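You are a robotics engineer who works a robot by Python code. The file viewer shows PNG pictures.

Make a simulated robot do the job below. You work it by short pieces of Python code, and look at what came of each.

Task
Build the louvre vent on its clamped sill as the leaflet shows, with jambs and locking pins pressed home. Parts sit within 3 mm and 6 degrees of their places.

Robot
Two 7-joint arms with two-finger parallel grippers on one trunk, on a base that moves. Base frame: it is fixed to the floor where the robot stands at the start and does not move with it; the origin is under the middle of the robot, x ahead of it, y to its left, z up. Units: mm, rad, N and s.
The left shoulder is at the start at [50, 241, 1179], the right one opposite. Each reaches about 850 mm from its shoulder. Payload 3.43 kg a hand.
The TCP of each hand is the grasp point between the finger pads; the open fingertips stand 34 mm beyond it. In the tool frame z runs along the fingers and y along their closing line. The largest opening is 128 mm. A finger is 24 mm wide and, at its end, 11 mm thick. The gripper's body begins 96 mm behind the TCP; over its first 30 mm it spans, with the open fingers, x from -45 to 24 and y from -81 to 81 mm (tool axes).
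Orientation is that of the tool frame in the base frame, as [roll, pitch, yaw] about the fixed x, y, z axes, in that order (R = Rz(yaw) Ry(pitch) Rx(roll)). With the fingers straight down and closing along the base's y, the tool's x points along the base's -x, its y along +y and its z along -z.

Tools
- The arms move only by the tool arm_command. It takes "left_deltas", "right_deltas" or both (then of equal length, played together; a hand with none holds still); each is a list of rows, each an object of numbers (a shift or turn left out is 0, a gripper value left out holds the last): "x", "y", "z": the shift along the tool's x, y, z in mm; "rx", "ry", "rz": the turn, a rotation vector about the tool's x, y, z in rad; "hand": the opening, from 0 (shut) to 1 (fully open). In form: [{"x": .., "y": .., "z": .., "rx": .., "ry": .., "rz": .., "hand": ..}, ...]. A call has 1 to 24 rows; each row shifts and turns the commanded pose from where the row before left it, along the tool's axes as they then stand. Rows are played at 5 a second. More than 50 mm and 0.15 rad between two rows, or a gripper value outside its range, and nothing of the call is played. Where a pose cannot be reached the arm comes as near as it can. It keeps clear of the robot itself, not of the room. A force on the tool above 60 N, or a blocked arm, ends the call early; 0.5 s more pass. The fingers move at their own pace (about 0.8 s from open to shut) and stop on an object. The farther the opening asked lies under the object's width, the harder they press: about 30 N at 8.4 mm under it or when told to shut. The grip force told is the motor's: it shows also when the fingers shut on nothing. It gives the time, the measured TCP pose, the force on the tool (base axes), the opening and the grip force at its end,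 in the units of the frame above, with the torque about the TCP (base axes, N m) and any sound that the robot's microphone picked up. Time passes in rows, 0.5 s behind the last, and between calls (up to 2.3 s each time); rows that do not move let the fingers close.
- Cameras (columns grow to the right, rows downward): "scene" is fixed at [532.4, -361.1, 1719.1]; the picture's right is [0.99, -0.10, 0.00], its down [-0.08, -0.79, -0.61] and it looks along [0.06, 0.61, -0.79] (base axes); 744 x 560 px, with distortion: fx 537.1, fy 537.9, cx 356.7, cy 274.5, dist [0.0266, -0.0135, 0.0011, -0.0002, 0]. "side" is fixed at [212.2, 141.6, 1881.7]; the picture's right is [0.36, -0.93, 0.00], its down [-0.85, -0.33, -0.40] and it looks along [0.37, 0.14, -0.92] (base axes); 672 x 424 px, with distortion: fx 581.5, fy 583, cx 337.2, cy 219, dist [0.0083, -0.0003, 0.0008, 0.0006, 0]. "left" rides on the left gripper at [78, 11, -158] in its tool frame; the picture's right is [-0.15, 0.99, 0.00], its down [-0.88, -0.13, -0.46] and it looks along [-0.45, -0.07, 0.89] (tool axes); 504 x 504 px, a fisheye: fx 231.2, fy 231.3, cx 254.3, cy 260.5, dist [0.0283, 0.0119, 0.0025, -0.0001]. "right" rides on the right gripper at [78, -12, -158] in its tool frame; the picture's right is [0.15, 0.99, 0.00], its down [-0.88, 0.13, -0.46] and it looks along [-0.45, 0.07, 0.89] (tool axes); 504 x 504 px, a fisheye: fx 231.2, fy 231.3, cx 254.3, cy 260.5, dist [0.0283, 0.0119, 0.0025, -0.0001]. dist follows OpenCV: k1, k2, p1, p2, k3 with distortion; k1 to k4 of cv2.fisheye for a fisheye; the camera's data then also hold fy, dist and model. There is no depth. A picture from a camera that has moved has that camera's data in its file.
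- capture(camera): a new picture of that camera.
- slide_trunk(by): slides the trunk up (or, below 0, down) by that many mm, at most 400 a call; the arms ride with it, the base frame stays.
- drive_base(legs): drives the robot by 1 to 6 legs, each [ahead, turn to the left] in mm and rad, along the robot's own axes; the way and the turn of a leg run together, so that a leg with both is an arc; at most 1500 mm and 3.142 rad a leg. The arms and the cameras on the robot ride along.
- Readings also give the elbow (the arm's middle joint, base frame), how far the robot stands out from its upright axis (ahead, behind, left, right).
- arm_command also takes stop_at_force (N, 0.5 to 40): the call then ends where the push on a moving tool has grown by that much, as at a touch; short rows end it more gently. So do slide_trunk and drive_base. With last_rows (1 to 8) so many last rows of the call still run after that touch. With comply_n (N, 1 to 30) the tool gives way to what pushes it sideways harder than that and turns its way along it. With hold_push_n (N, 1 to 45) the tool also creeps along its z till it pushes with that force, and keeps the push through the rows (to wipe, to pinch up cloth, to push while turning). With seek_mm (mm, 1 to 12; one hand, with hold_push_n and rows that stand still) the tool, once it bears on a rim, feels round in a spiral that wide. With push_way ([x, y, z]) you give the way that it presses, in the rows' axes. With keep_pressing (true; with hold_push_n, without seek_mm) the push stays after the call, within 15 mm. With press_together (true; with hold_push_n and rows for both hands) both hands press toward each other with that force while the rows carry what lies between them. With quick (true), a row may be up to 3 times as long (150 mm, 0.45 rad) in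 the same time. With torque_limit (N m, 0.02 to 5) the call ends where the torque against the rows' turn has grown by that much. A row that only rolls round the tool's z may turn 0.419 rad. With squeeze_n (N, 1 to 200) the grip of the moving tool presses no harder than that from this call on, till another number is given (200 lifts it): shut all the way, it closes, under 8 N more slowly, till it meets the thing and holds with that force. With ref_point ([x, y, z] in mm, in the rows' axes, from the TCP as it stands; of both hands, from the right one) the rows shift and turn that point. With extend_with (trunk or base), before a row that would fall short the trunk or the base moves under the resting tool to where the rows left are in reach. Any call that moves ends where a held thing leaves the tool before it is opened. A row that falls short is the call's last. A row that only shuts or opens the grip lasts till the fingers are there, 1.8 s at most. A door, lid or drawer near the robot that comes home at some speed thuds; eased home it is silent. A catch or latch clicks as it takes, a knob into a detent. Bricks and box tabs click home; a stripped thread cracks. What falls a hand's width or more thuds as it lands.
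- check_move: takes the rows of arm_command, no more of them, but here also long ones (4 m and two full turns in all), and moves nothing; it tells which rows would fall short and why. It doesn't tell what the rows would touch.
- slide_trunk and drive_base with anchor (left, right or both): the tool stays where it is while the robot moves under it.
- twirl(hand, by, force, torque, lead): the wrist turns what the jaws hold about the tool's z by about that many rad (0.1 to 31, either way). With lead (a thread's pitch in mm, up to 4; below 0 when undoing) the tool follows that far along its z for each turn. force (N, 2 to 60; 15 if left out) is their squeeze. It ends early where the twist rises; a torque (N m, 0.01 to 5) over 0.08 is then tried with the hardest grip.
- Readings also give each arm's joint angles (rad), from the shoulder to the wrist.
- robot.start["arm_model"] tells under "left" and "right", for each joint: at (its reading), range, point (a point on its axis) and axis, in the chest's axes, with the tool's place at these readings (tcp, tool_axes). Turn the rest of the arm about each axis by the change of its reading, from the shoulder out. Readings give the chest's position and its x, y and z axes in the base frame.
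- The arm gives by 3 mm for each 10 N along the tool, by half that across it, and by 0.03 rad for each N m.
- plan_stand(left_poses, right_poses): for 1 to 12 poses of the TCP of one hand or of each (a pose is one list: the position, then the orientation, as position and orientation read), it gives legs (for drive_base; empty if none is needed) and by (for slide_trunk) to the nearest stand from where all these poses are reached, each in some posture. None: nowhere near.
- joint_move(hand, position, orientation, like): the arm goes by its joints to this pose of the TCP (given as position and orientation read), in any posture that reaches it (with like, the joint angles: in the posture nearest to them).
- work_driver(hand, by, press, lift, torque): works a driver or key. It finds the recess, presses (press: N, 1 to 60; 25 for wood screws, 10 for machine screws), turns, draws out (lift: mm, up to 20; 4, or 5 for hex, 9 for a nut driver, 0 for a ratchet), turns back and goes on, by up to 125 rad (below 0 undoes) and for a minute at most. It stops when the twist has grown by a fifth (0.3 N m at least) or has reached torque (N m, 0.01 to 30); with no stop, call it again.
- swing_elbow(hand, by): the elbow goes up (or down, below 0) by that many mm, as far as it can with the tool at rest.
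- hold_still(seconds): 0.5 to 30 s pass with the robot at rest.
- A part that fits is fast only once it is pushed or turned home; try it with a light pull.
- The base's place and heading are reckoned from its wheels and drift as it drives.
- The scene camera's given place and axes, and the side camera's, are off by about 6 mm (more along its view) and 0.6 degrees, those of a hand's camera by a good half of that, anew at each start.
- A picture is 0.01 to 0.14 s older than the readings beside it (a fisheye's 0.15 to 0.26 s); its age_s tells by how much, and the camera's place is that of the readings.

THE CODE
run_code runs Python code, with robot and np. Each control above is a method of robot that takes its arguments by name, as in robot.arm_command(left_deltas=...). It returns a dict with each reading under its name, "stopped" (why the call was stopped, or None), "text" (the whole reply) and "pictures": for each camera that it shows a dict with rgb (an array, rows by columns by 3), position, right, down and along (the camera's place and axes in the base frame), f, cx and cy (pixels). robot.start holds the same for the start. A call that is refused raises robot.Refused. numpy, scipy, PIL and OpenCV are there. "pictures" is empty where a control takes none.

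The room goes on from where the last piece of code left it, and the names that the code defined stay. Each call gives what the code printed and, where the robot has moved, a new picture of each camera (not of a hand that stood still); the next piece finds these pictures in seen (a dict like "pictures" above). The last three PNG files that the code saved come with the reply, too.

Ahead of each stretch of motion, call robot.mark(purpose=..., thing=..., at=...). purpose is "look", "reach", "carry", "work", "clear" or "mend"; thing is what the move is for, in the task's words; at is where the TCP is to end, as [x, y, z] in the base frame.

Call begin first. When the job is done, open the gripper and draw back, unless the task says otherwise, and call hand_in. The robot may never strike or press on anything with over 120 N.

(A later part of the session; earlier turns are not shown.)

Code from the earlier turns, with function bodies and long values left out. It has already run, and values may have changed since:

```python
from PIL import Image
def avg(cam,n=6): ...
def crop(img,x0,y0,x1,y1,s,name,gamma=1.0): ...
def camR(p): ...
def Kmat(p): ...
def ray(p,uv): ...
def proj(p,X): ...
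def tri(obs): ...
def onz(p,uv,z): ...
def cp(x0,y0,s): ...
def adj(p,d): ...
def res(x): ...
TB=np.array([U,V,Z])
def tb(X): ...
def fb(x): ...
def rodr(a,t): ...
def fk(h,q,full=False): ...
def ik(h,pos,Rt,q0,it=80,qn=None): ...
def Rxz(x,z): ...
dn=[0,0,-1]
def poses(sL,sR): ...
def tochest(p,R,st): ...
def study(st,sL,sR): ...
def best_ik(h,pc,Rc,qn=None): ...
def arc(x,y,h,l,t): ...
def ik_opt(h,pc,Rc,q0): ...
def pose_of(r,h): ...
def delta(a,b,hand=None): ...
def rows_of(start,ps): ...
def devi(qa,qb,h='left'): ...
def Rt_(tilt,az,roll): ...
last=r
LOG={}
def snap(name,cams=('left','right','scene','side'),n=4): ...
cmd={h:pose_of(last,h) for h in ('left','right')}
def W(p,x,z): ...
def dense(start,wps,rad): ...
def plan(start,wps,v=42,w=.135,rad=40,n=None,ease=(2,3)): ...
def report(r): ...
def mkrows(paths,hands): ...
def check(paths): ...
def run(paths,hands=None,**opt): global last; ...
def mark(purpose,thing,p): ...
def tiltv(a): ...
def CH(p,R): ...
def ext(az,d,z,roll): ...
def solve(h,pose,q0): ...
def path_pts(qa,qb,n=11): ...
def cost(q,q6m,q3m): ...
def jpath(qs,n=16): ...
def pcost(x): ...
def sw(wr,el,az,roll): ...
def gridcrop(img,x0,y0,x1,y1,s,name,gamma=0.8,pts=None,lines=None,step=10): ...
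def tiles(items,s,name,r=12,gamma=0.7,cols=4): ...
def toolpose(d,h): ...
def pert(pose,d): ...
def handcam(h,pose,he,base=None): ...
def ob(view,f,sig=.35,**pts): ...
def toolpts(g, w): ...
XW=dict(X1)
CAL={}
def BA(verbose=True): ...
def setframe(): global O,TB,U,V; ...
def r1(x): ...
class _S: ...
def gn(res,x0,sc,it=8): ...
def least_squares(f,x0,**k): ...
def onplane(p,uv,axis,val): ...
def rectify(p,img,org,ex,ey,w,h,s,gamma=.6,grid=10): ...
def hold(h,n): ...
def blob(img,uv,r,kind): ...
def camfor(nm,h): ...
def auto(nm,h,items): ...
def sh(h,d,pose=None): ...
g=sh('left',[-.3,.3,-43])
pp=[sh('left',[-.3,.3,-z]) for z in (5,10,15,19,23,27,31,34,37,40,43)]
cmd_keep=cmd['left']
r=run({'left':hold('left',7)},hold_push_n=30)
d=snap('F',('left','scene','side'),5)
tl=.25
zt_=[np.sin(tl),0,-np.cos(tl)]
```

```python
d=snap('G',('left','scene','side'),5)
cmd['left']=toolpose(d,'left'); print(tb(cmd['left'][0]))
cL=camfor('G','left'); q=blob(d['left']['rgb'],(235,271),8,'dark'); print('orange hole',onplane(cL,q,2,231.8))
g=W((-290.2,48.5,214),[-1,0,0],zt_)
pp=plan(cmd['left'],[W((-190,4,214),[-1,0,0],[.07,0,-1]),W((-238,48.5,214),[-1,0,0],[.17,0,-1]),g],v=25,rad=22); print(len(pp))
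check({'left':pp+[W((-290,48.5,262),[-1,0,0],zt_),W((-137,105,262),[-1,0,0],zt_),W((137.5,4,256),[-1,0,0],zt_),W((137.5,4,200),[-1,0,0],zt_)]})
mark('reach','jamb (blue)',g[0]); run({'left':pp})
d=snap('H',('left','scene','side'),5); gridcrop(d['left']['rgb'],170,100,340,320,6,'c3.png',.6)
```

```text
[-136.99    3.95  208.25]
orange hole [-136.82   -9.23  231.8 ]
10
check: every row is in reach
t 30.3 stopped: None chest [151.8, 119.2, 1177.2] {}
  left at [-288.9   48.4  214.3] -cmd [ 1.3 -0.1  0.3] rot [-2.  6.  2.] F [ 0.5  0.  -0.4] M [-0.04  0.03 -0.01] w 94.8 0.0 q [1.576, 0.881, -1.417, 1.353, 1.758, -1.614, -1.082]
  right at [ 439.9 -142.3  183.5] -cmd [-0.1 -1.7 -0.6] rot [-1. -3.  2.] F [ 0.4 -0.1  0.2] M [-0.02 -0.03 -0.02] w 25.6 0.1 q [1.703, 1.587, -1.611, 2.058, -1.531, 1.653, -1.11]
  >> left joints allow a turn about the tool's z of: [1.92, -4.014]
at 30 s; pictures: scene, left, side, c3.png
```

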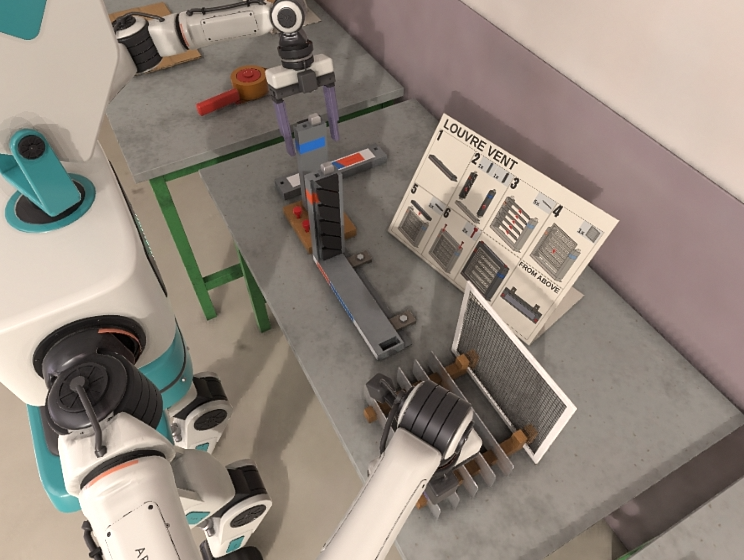

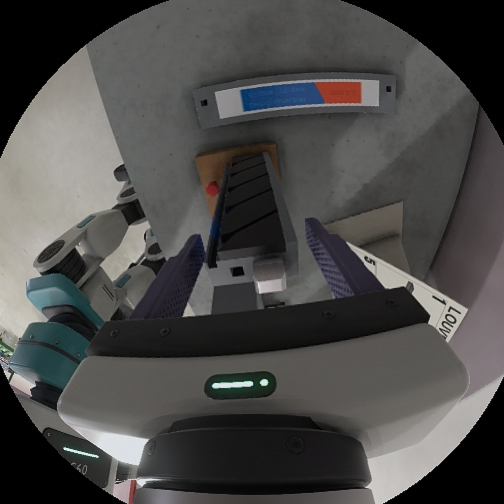

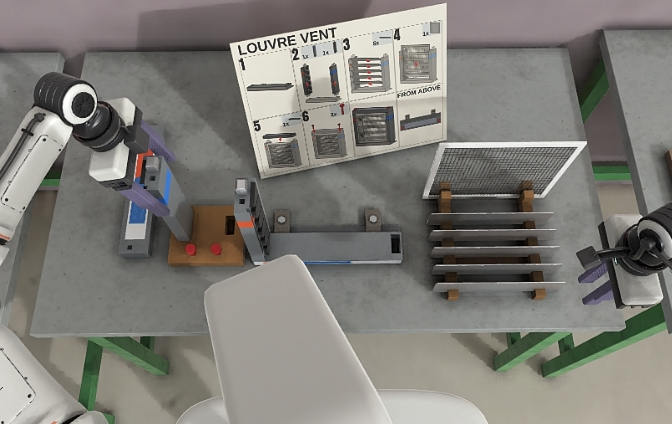

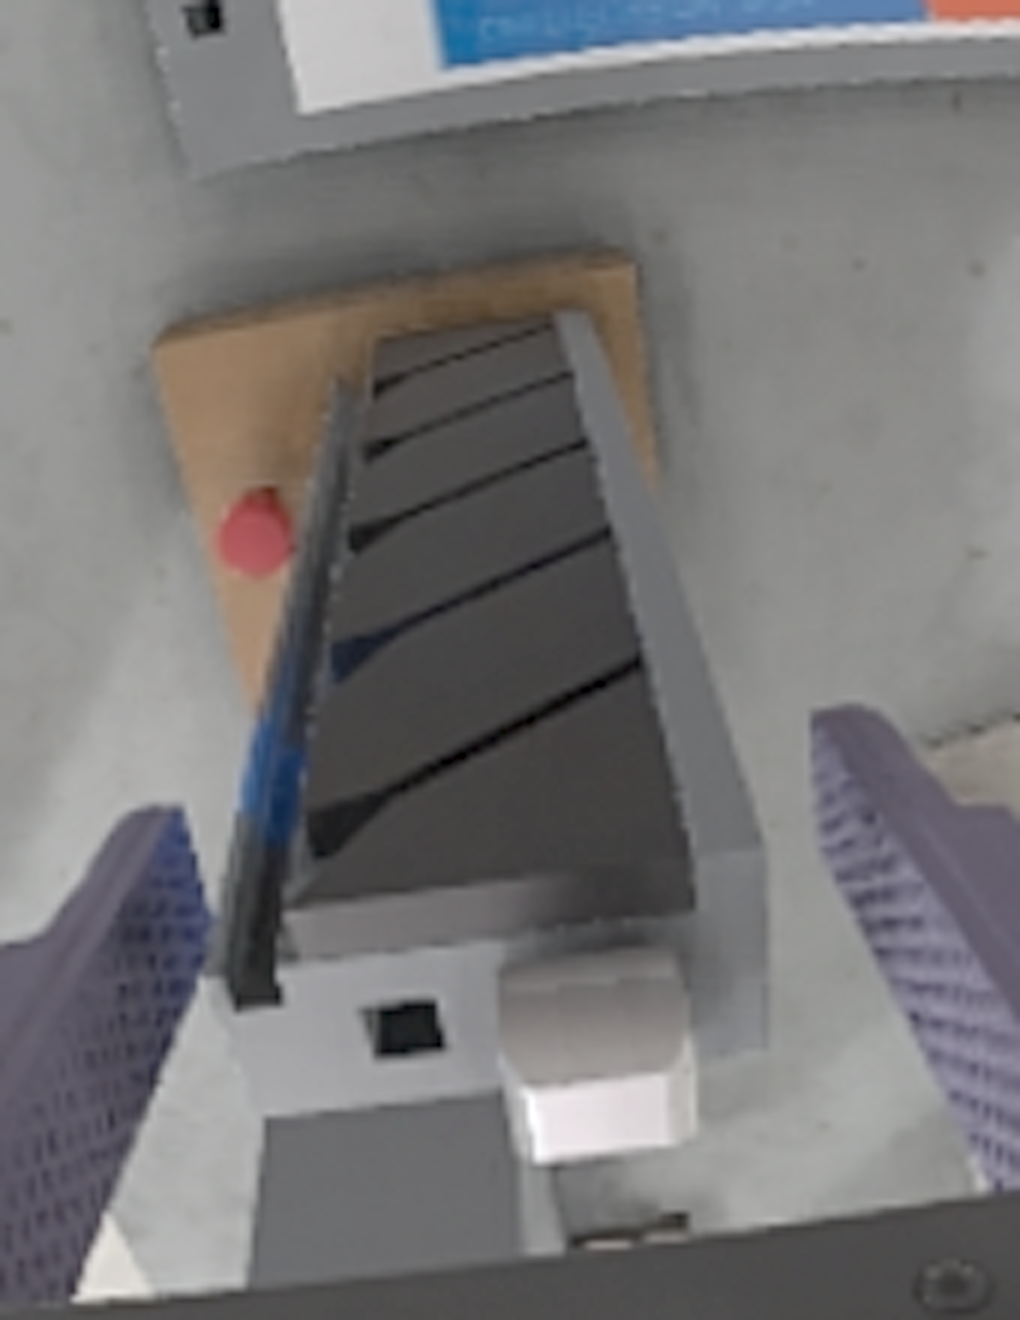

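```python
auto('H','left',dict(pinL=(8,'red'),holeBlue=(8,'dark'),headNear=(5,'dark'),headFar=(4,'dark')))
BA(False); setframe(); cL=CAL['cams'][('H','left')]; print('tcp',tb(CAL['ps'][('H','left')][0]),tb(cmd['left'][0]),tb(XW['holeBlue']))
c=rectify(cL,LOG['H']['left']['rgb'],(-310.4,10,240),(0,1,0),(0,0,-1),80,125,10,gamma=.5); c2=rectify(cL,LOG['H']['left']['rgb'],(-310.4,10,120),(0,1,0),(0,0,-1),80,125,10,gamma=.5)
Image.fromarray(np.hstack([c,c2])).save('c1.png')
e6=cp(170,100,6)
for nm,uv in dict(foot=(378,340),footB=(553,318),topF=(287,905),topB=(692,855),m5lo=(305,815),m5hi=(315,858),e5=(640,660),e4=(609,530),e3=(587,442),e2=(571,374),e1=(556,322)).items(): print(nm,onplane(cL,e6(*uv),0,-310.4))
```

```text
pinL [-0.9   0.28]
holeBlue [-0.88  1.09]
headNear [-0.34  0.23]
headFar [0.1  0.09]
O [601.74 302.65 783.38] yaw 21.24241602188244
tcp [-289.33   49.38  214.15] [-290.14   48.64  213.8 ] [-289.92   36.74  232.21]
foot [-310.4    27.71    1.67]
footB [-310.4    72.01    6.33]
topF [-310.4    27.07  231.6 ]
topB [-310.4    72.51  232.57]
m5lo [-310.4    27.78  214.12]
m5hi [-310.4    29.72  223.39]
e5 [-310.4    71.9   187.91]
e4 [-310.4    72.11  143.28]
e3 [-310.4    72.24  100.44]
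e2 [-310.4    72.66   55.76]
e1 [-310.4    72.47   10.57]
at 30 s; pictures: c1.png
```

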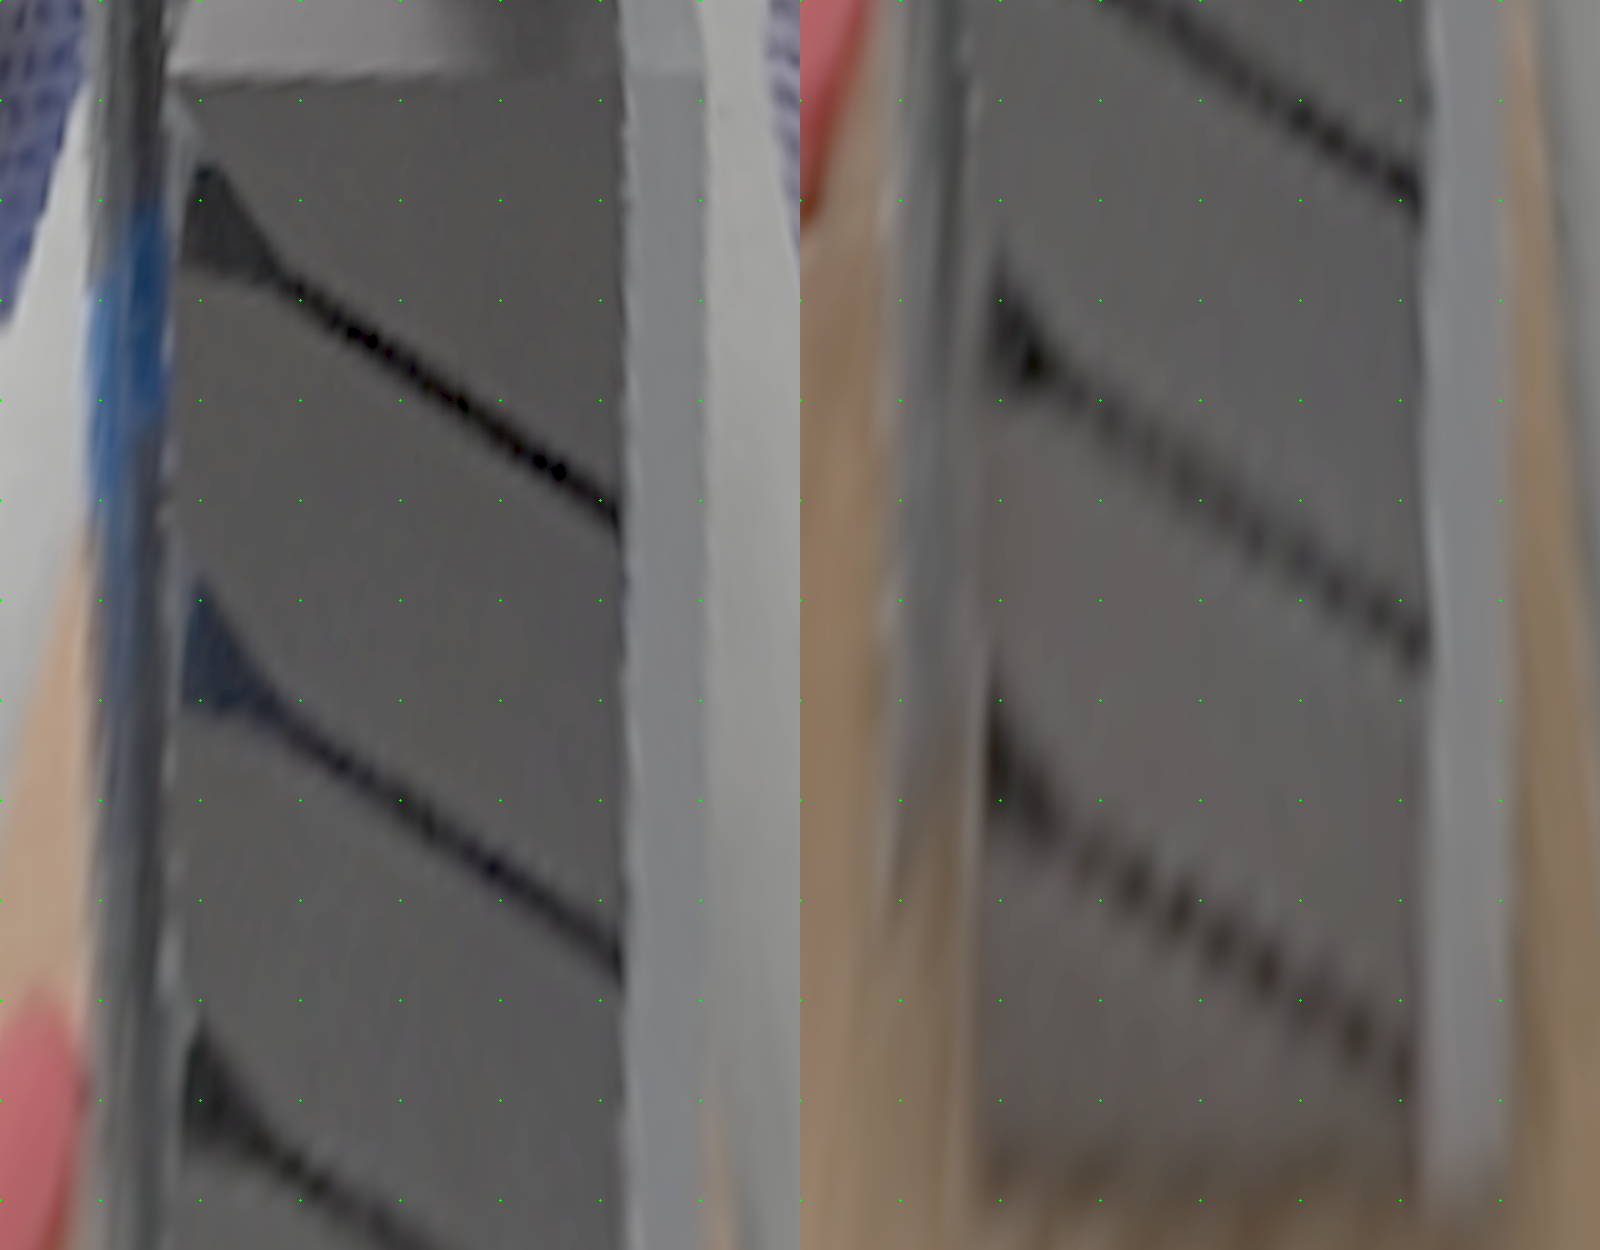

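```python
run({'left':hold('left',1)},hands={'left':{0:0.0}})
p0=tb(cmd['left'][0]); X_=[-1,0,0]
g=W((137.3,3.2,p0[2]+36),X_,zt_)
pp=plan(cmd['left'],[W(p0+[0,0,52],X_,zt_),W((-215,108,p0[2]+52),X_,zt_),W((-60,108,p0[2]+52),X_,zt_),W((137.3,3.2,p0[2]+48),X_,zt_),g],v=36,rad=[18,45,70,10],ease=(4,3)); print(len(pp),[tuple(tb(p[0]).round().astype(int).tolist()) for p in pp])
if 58<last['left_gripper_width']<68:
    mark('carry','jamb (blue)',g[0]); run({'left':pp+[g]})
    d=snap('I',n=6)
    gridcrop(d['scene']['rgb'],345,270,435,370,12,'c1.png',.6); gridcrop(d['side']['rgb'],355,170,445,280,11,'c2.png',.6); gridcrop(d['left']['rgb'],195,120,305,240,10,'c3.png',.6)
```

```text
t 31.5 stopped: None chest [151.8, 119.2, 1177.1] {}
  left at [-289.    48.2  214.2] -cmd [ 1.1 -0.5  0.4] rot [-2.  6.  2.] F [ 0.8  0.3 -0.4] M [ 0.03 -0.04 -0.02] w 65.7 30.2 q [1.576, 0.881, -1.415, 1.353, 1.758, -1.616, -1.082]
  right at [ 439.8 -142.4  183.2] -cmd [-0.1 -1.8 -0.7] rot [-1. -3.  3.] F [-0.1  1.1 -0.5] M [ 0.01 -0.04 -0.01] w 25.6 0.1 q [1.702, 1.587, -1.611, 2.058, -1.531, 1.653, -1.11]
  >> left joints allow a turn about the tool's z of: [1.92, -4.014]
18 [(-290, 49, 221), (-290, 49, 235), (-289, 50, 257), (-269, 65, 266), (-241, 87, 266), (-208, 102, 266), (-173, 108, 266), (-137, 108, 266), (-101, 107, 266), (-65, 101, 266), (-31, 90, 265), (2, 75, 265), (33, 58, 264), (65, 41, 263), (97, 25, 263), (121, 12, 262), (136, 4, 258), (137, 3, 250)]
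t 35.4 stopped: None chest [152.1, 119.4, 1177.3] {}
  left at [138.8   3.2 249.7] -cmd [ 1.5 -0.  -0.1] rot [2. 2. 3.] F [ 0.   0.3 -2.5] M [-0.   -0.01 -0.02] w 65.7 30.1 q [1.682, -0.103, -1.438, 1.058, 1.703, -1.503, -0.398]
  right at [ 439.6 -142.1  183.1] -cmd [-0.3 -1.5 -0.8] rot [-1. -3.  3.] F [-0.5 -0.9 -0.2] M [ 0.    0.01 -0.04] w 25.6 0.1 q [1.703, 1.587, -1.613, 2.058, -1.531, 1.651, -1.11]
  >> left joints allow a turn about the tool's z of: [2.618, -3.491]
at 35 s; pictures: scene, left, side, c1.png, c2.png, c3.png
```

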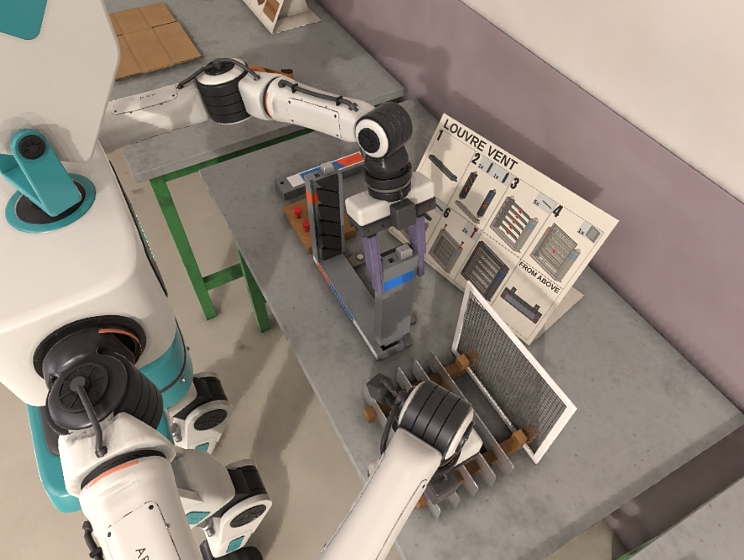

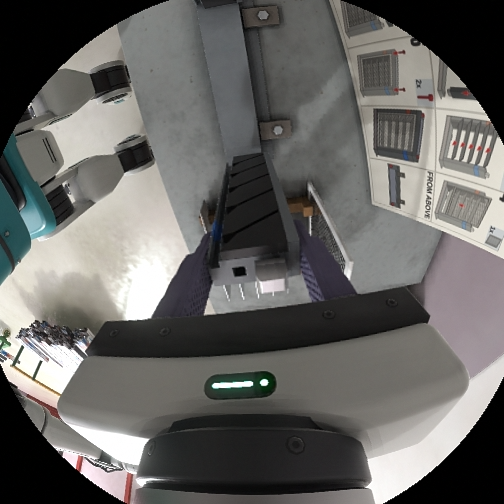

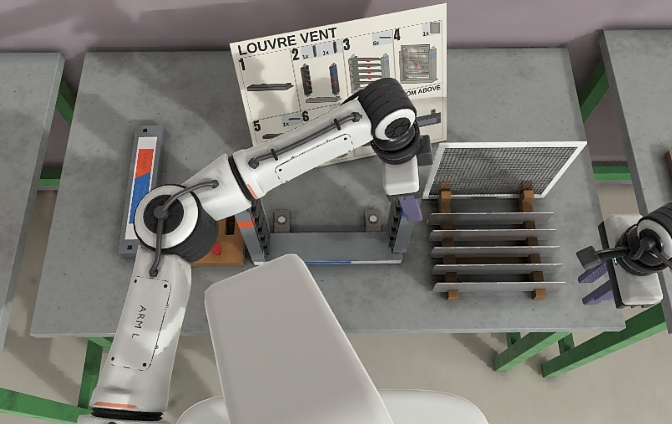

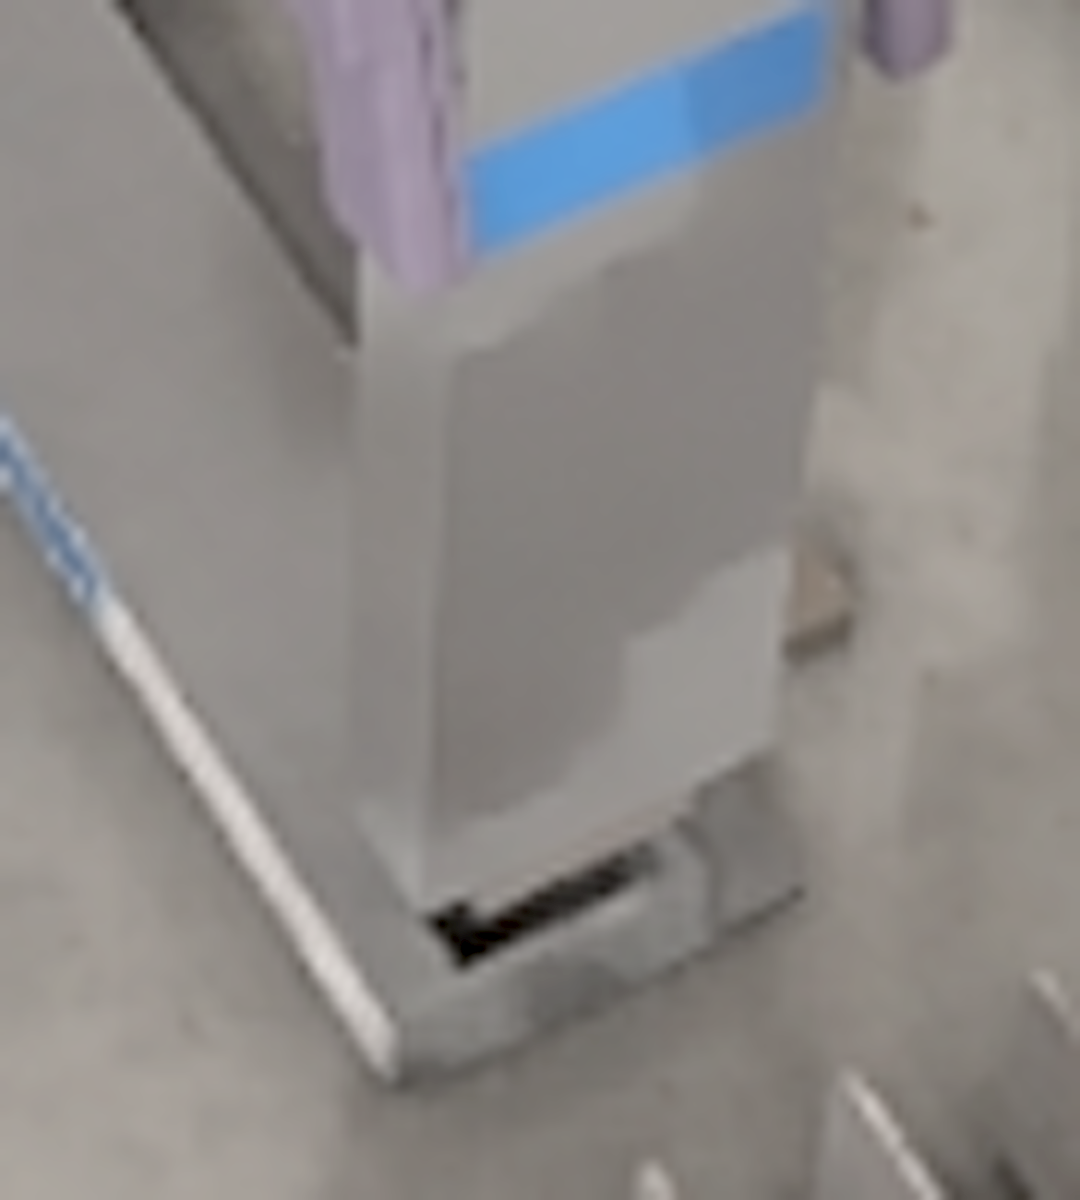

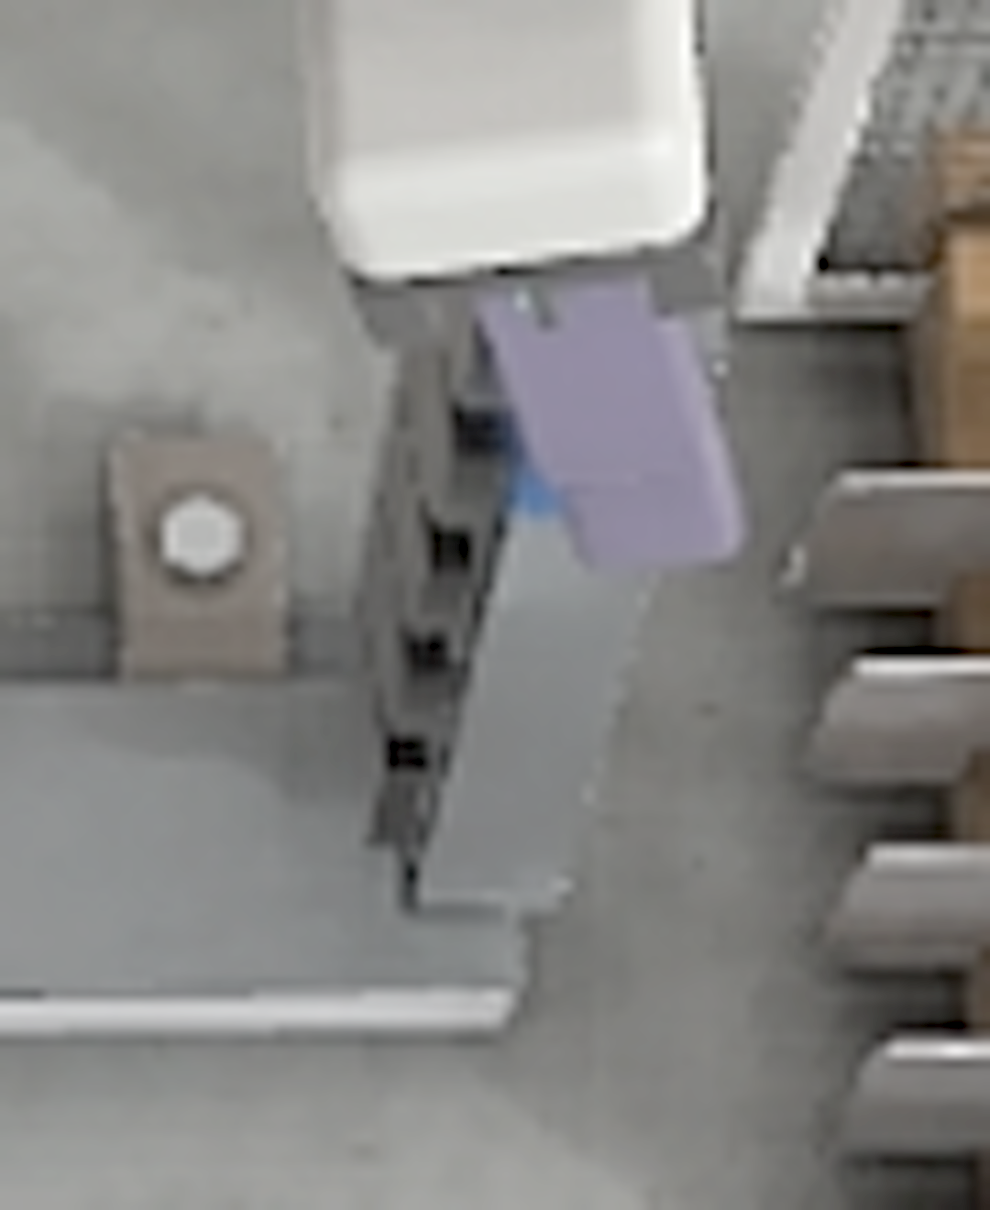

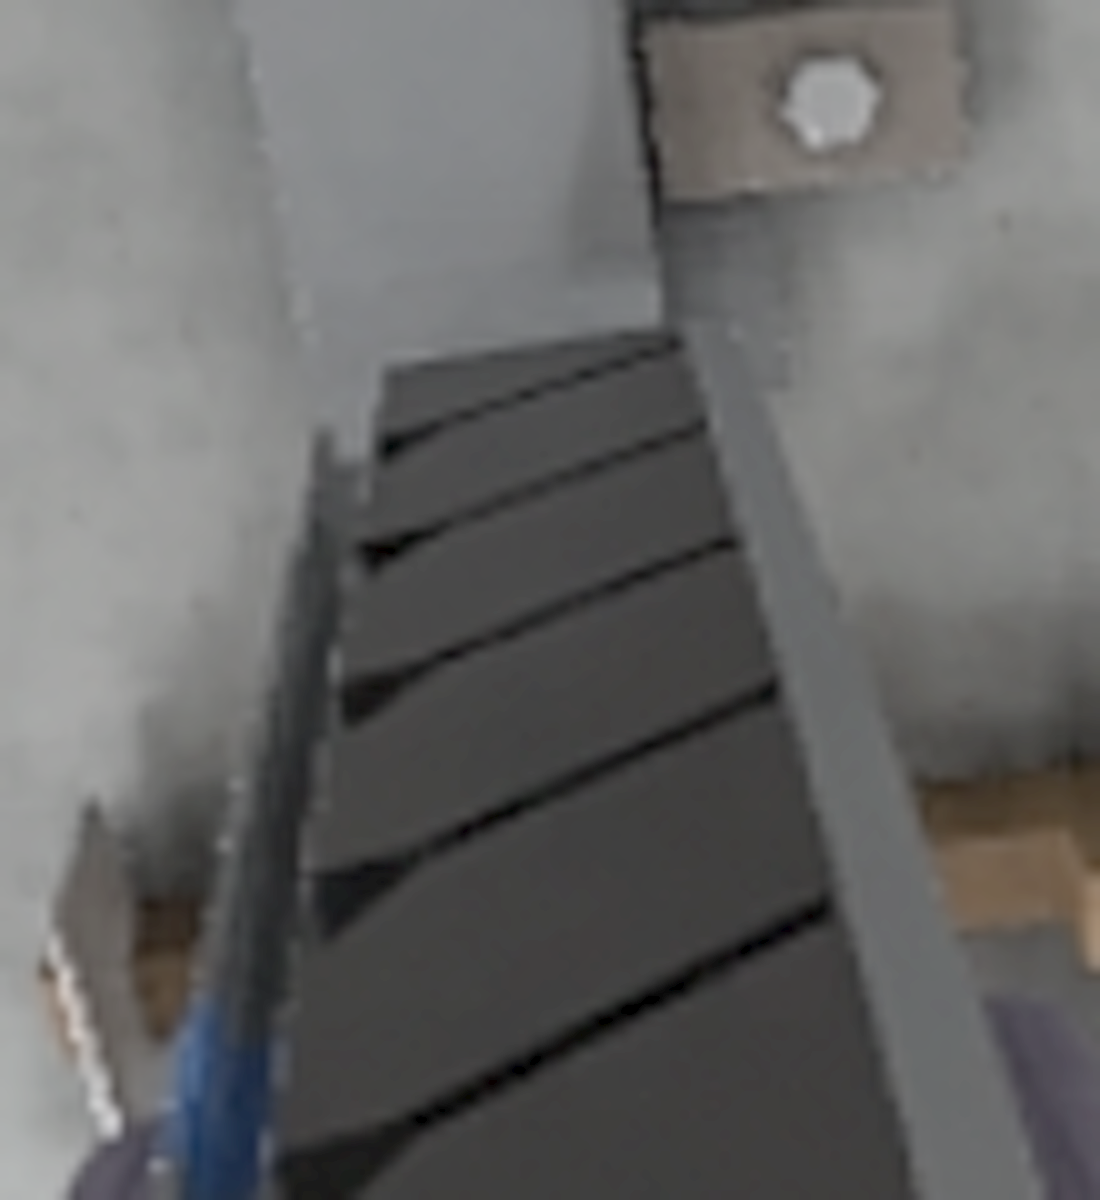

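```python
auto('I','left',dict(boltR=(7,'bright'),boltL=(7,'bright')))
BA(False); setframe(); cL=CAL['cams'][('I','left')]; sd=CAL['cams']['side']; sc=CAL['cams']['scene']
print('tcp',tb(CAL['ps'][('I','left')][0]),tb(cmd['left'][0]))
s12=cp(345,270,12); s11=cp(355,170,11); e10=cp(195,120,10); zb=35.7
print('left',onplane(cL,e10(386,369),2,zb),onplane(cL,e10(682,325),2,zb),onplane(cL,e10(313,430),2,zb))
print('side',onplane(sd,s11(415,905),2,zb),onplane(sd,s11(562,905),2,zb),onplane(sd,s11(367,843),2,zb))
print('scene',onplane(sc,s12(420,912),2,zb),onplane(sc,s12(778,742),2,zb), 'tenon',onplane(sc,s12(476,925),2,zb-22))
print(tb(tri([(sd,s11(562,905)),(sc,s12(420,912))])[0]),tb(tri([(sd,s11(367,843)),(cL,e10(386,369))])[0]))
gridcrop(LOG['I']['left']['rgb'],345,0,504,260,6,'c1.png',.9)
```

```text
boltR [-1.66  1.11]
boltL [-1.82  2.01]
O [601.47 302.53 783.45] yaw 21.1961930195786
tcp [138.38   5.28 249.97] [137.29   3.61 249.73]
left [118.26 -14.66  35.7 ] [118.5   30.89  35.7 ] [125.97 -27.56  35.7 ]
side [126.63 -27.32  35.7 ] [152.62 -27.61  35.7 ] [118.69 -15.55  35.7 ]
scene [150.89 -27.42  35.7 ] [151.23  39.67  35.7 ] tenon [146.53 -13.66  13.7 ]
[152.26 -28.43  38.39] [118.84 -14.82  33.7 ]
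at 35 s; pictures: c1.png
```

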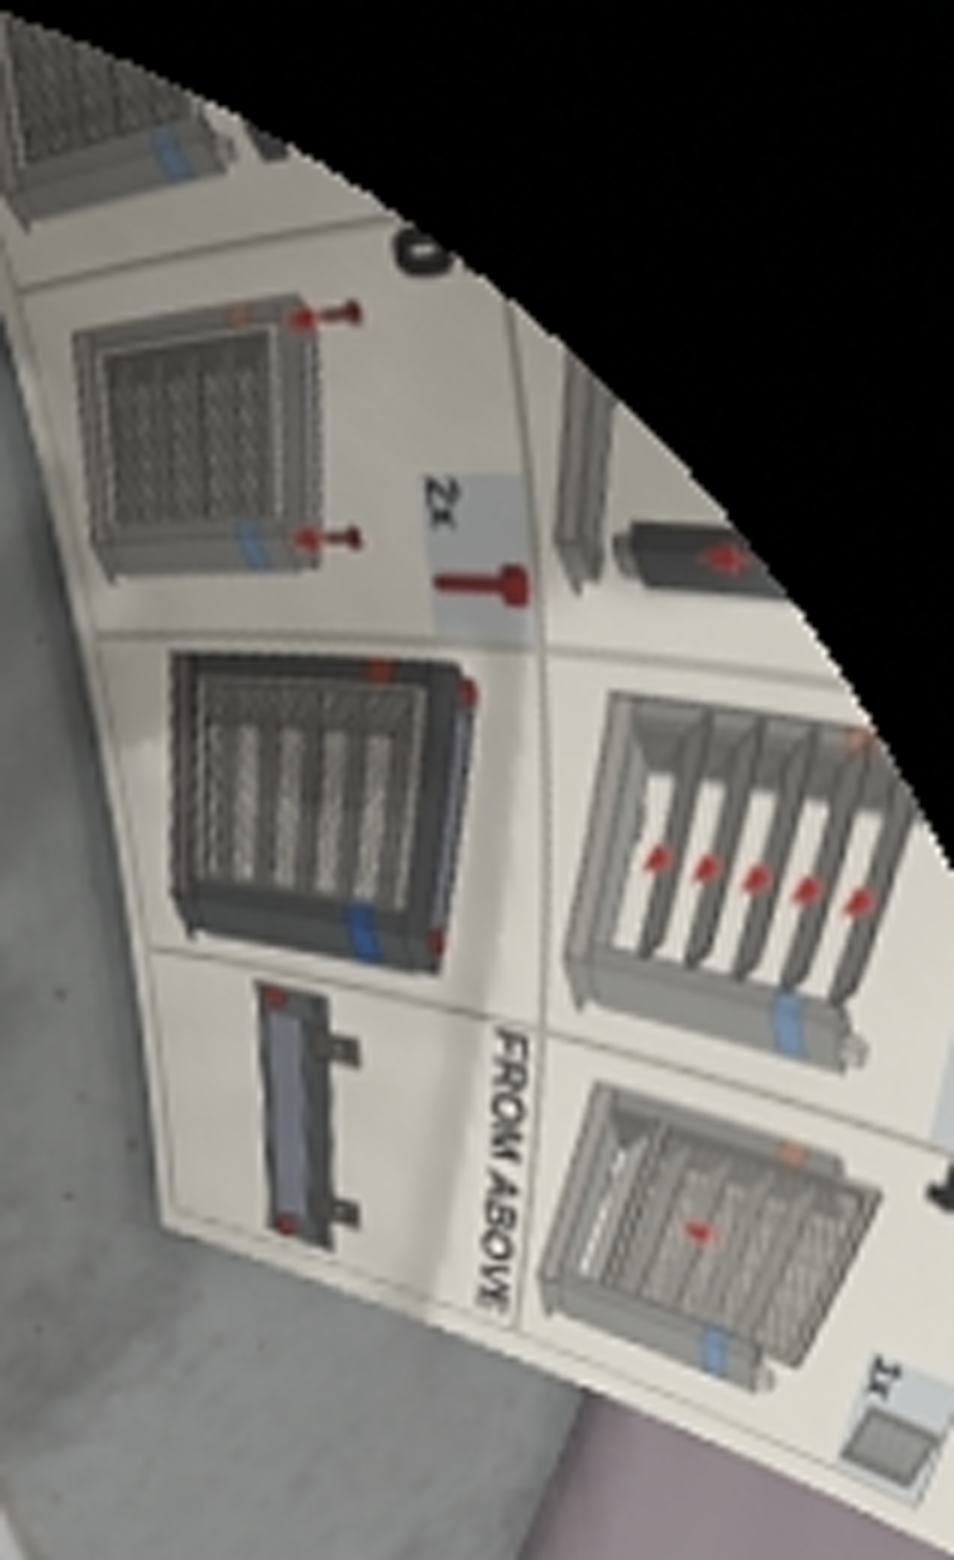

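```python
pp=[sh('left',[-1.3,-1.6,-z]) for z in (4,9,13,17,21,26,31,36)]
mark('work','jamb (blue)',pp[-1][0])
r=run({'left':pp},stop_at_force=10)
if not r['stopped'] and abs(r['left_force'][2])<10:
    r=run({'left':[sh('left',[0,0,-z]) for z in (3,6,9,11,12,12)]})
```

```text
t 37.3 stopped: None chest [153.4, 119.4, 1175.2] {}
  left at [137.5   0.7 216. ] -cmd [ 1.5 -1.3  2.2] rot [2. 2. 1.] F [3.3 1.5 3.3] M [-0.14  0.1  -0.08] w 65.7 30.3 q [1.635, -0.082, -1.487, 1.103, 1.686, -1.44, -0.387]
  right at [ 438.8 -142.2  184.1] -cmd [-1.3 -2.4  0.2] rot [-1. -1.  2.] F [-0.1  0.5  0.8] M [-0.    0.02 -0.04] w 25.6 0.1 q [1.705, 1.587, -1.611, 2.058, -1.531, 1.655, -1.11]
  >> left joints allow a turn about the tool's z of: [2.618, -3.316]
  >> heard: snap
t 38.6 stopped: None chest [150.1, 119.3, 1175.8] {}
  left at [137.5   0.7 215.6] -cmd [ 1.5 -1.3 13.8] rot [-1. -8. -1.] F [-0.3 -0.4 23.1] M [-0.26  0.09 -0.06] w 65.7 29.9 q [1.628, -0.082, -1.482, 1.098, 1.684, -1.436, -0.396]
  right at [ 438.6 -143.5  184.4] -cmd [-1.4 -3.6  0.5] rot [ 2. -3.  3.] F [ 0.4 -0.1  0.6] M [-0.01 -0.02 -0.01] w 25.6 0.0 q [1.703, 1.587, -1.613, 2.058, -1.531, 1.653, -1.11]
  >> left joints allow a turn about the tool's z of: [2.618, -3.316]
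at 39 s; pictures: scene, left, side
```

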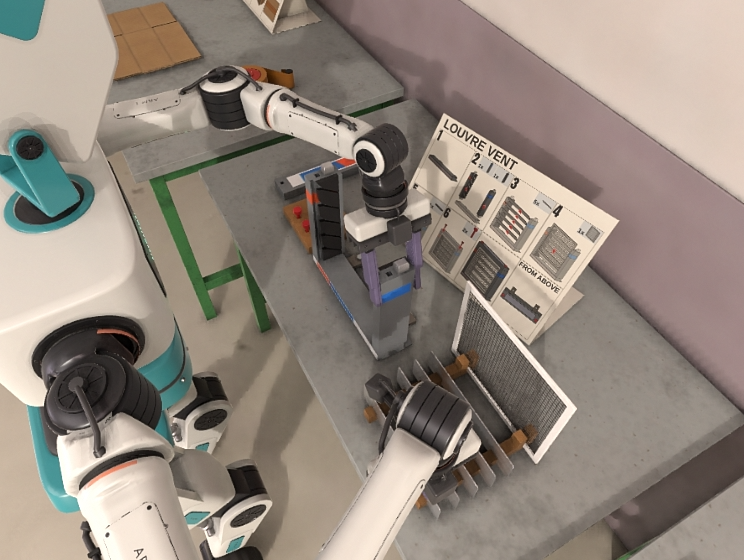

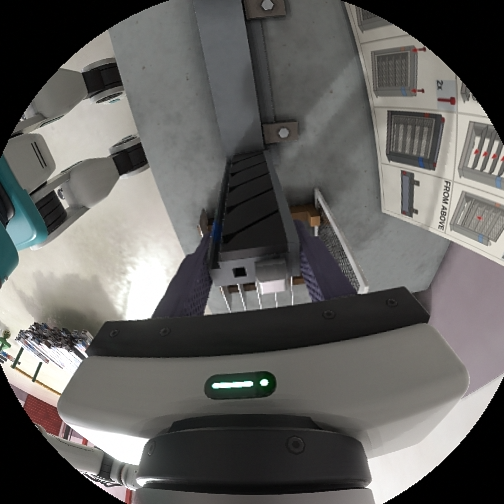

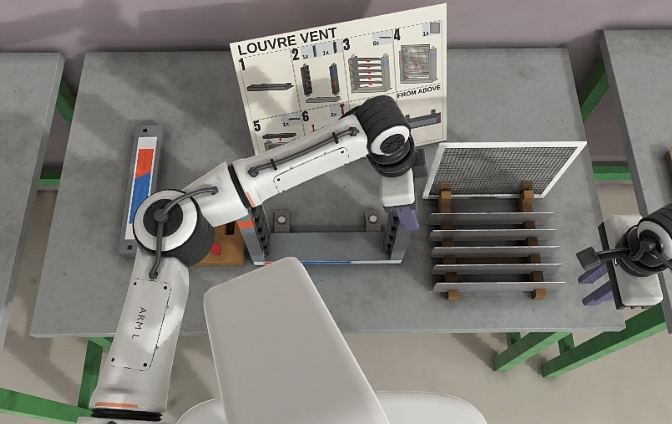

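```python
d=snap('J',('left','scene','side'),4)
rel=[sh('left',[0,0,13]),W((60,3,240),X_,zt_),W((-60,0,330),X_,zt_)]
for sx in (1,-1):
  for tl2 in (.15,.3,.4):
    pk=W((-400+7.5,140,8),[0,sx,0],tiltv(tl2)); pl2=W((0,0,262),[-sx,0,0],[-np.sin(tl2),0,-np.cos(tl2)])
    seq=rel+[W((-300,20,330),[-1,sx*.8,0],dn),sh('left',[0,-40,120],pk),pk,sh('left',[0,0,100],pk),W((-250,20,320),[-sx,sx,0],[-.1,.1,-1]),sh('left',[0,0,50],pl2),pl2]
    print(sx,tl2,robot.check_move(left_deltas=rows_of(cmd['left'],seq))['text'][:260])
```

```text
1 0.15 every row is in reach
1 0.3 every row is in reach
1 0.4 every row is in reach
-1 0.15 every row is in reach
-1 0.3 every row is in reach
-1 0.4 every row is in reach
at 39 s; pictures: scene, side
```

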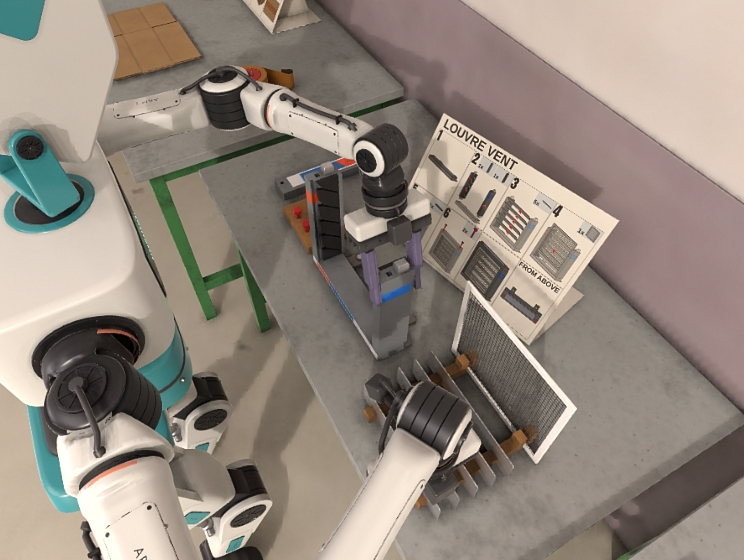

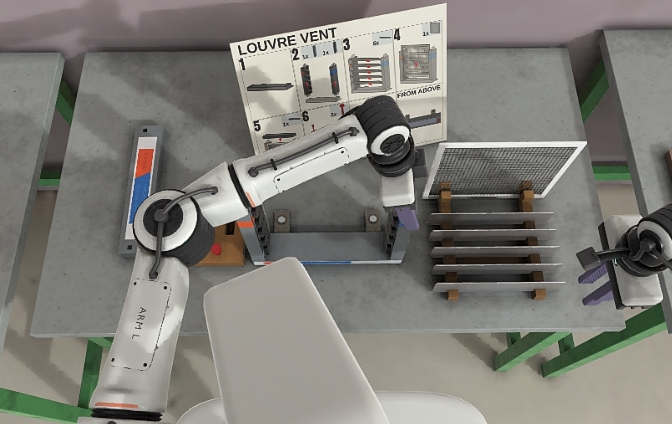

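```python
mark('clear','jamb (blue)',W((45,0,315),X_,dn)[0])
run({'left':[sh('left',[0,0,7]),sh('left',[0,0,13]),sh('left',[0,0,13])]},hands={'left':{1:0.74}})
gL=W((45,0,315),X_,dn); gR=W((330,-91,115),X_,dn)
pl_=plan(cmd['left'],[W((120,2,262),X_,zt_),gL],v=30,rad=40); pr_=plan(cmd['right'],[gR],n=len(pl_)); print(len(pl_))
run({'left':pl_,'right':pr_},hands={'right':{1:0.16}})
d=snap('K',n=6)
gridcrop(d['left']['rgb'],180,20,340,330,5,'c1.png',.6); gridcrop(d['right']['rgb'],200,0,504,330,5,'c2.png',.7)
```

```text
t 39.8 stopped: None chest [153.8, 120.5, 1175.2] {}
  left at [134.5   3.6 213.9] -cmd [-1.4  1.6 -0.9] rot [-4.  5. -2.] F [ 0.1 -0.1 -0.5] M [-0.04 -0.01  0.02] w 94.7 0.1 q [1.63, -0.084, -1.482, 1.096, 1.681, -1.447, -0.394]
  right at [ 438.4 -142.9  182.6] -cmd [-1.6 -3.  -1.3] rot [-1. -3.  2.] F [-0.7 -1.1  0.5] M [0.   0.01 0.01] w 25.6 0.0 q [1.705, 1.585, -1.611, 2.058, -1.529, 1.655, -1.11]
  >> left joints allow a turn about the tool's z of: [2.618, -3.491]
8
t 41.9 stopped: None chest [152.2, 120.7, 1178.7] {}
  left at [ 46.2   0.7 314.8] -cmd [ 1.2  0.7 -0.2] rot [-2. -0.  1.] F [-0.7  0.3  0.1] M [-0.05  0.03  0.01] w 94.7 0.1 q [1.85, -0.012, -1.463, 1.096, 1.778, -1.787, -0.429]
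  right at [330.8 -93.9 113.8] -cmd [ 0.8 -2.9 -1.2] rot [-5. -4.  0.] F [-0.6 -0.3  0.5] M [-0.01 -0.01  0.  ] w 20.8 0.1 q [1.543, 1.227, -1.689, 2.04, -1.644, 1.452, -0.745]
  >> left joints allow a turn about the tool's z of: [2.443, -3.491]
  >> right joints allow a turn about the tool's z of: [3.665, -2.269]
at 42 s; pictures: scene, right, left, side, c1.png, c2.png
```

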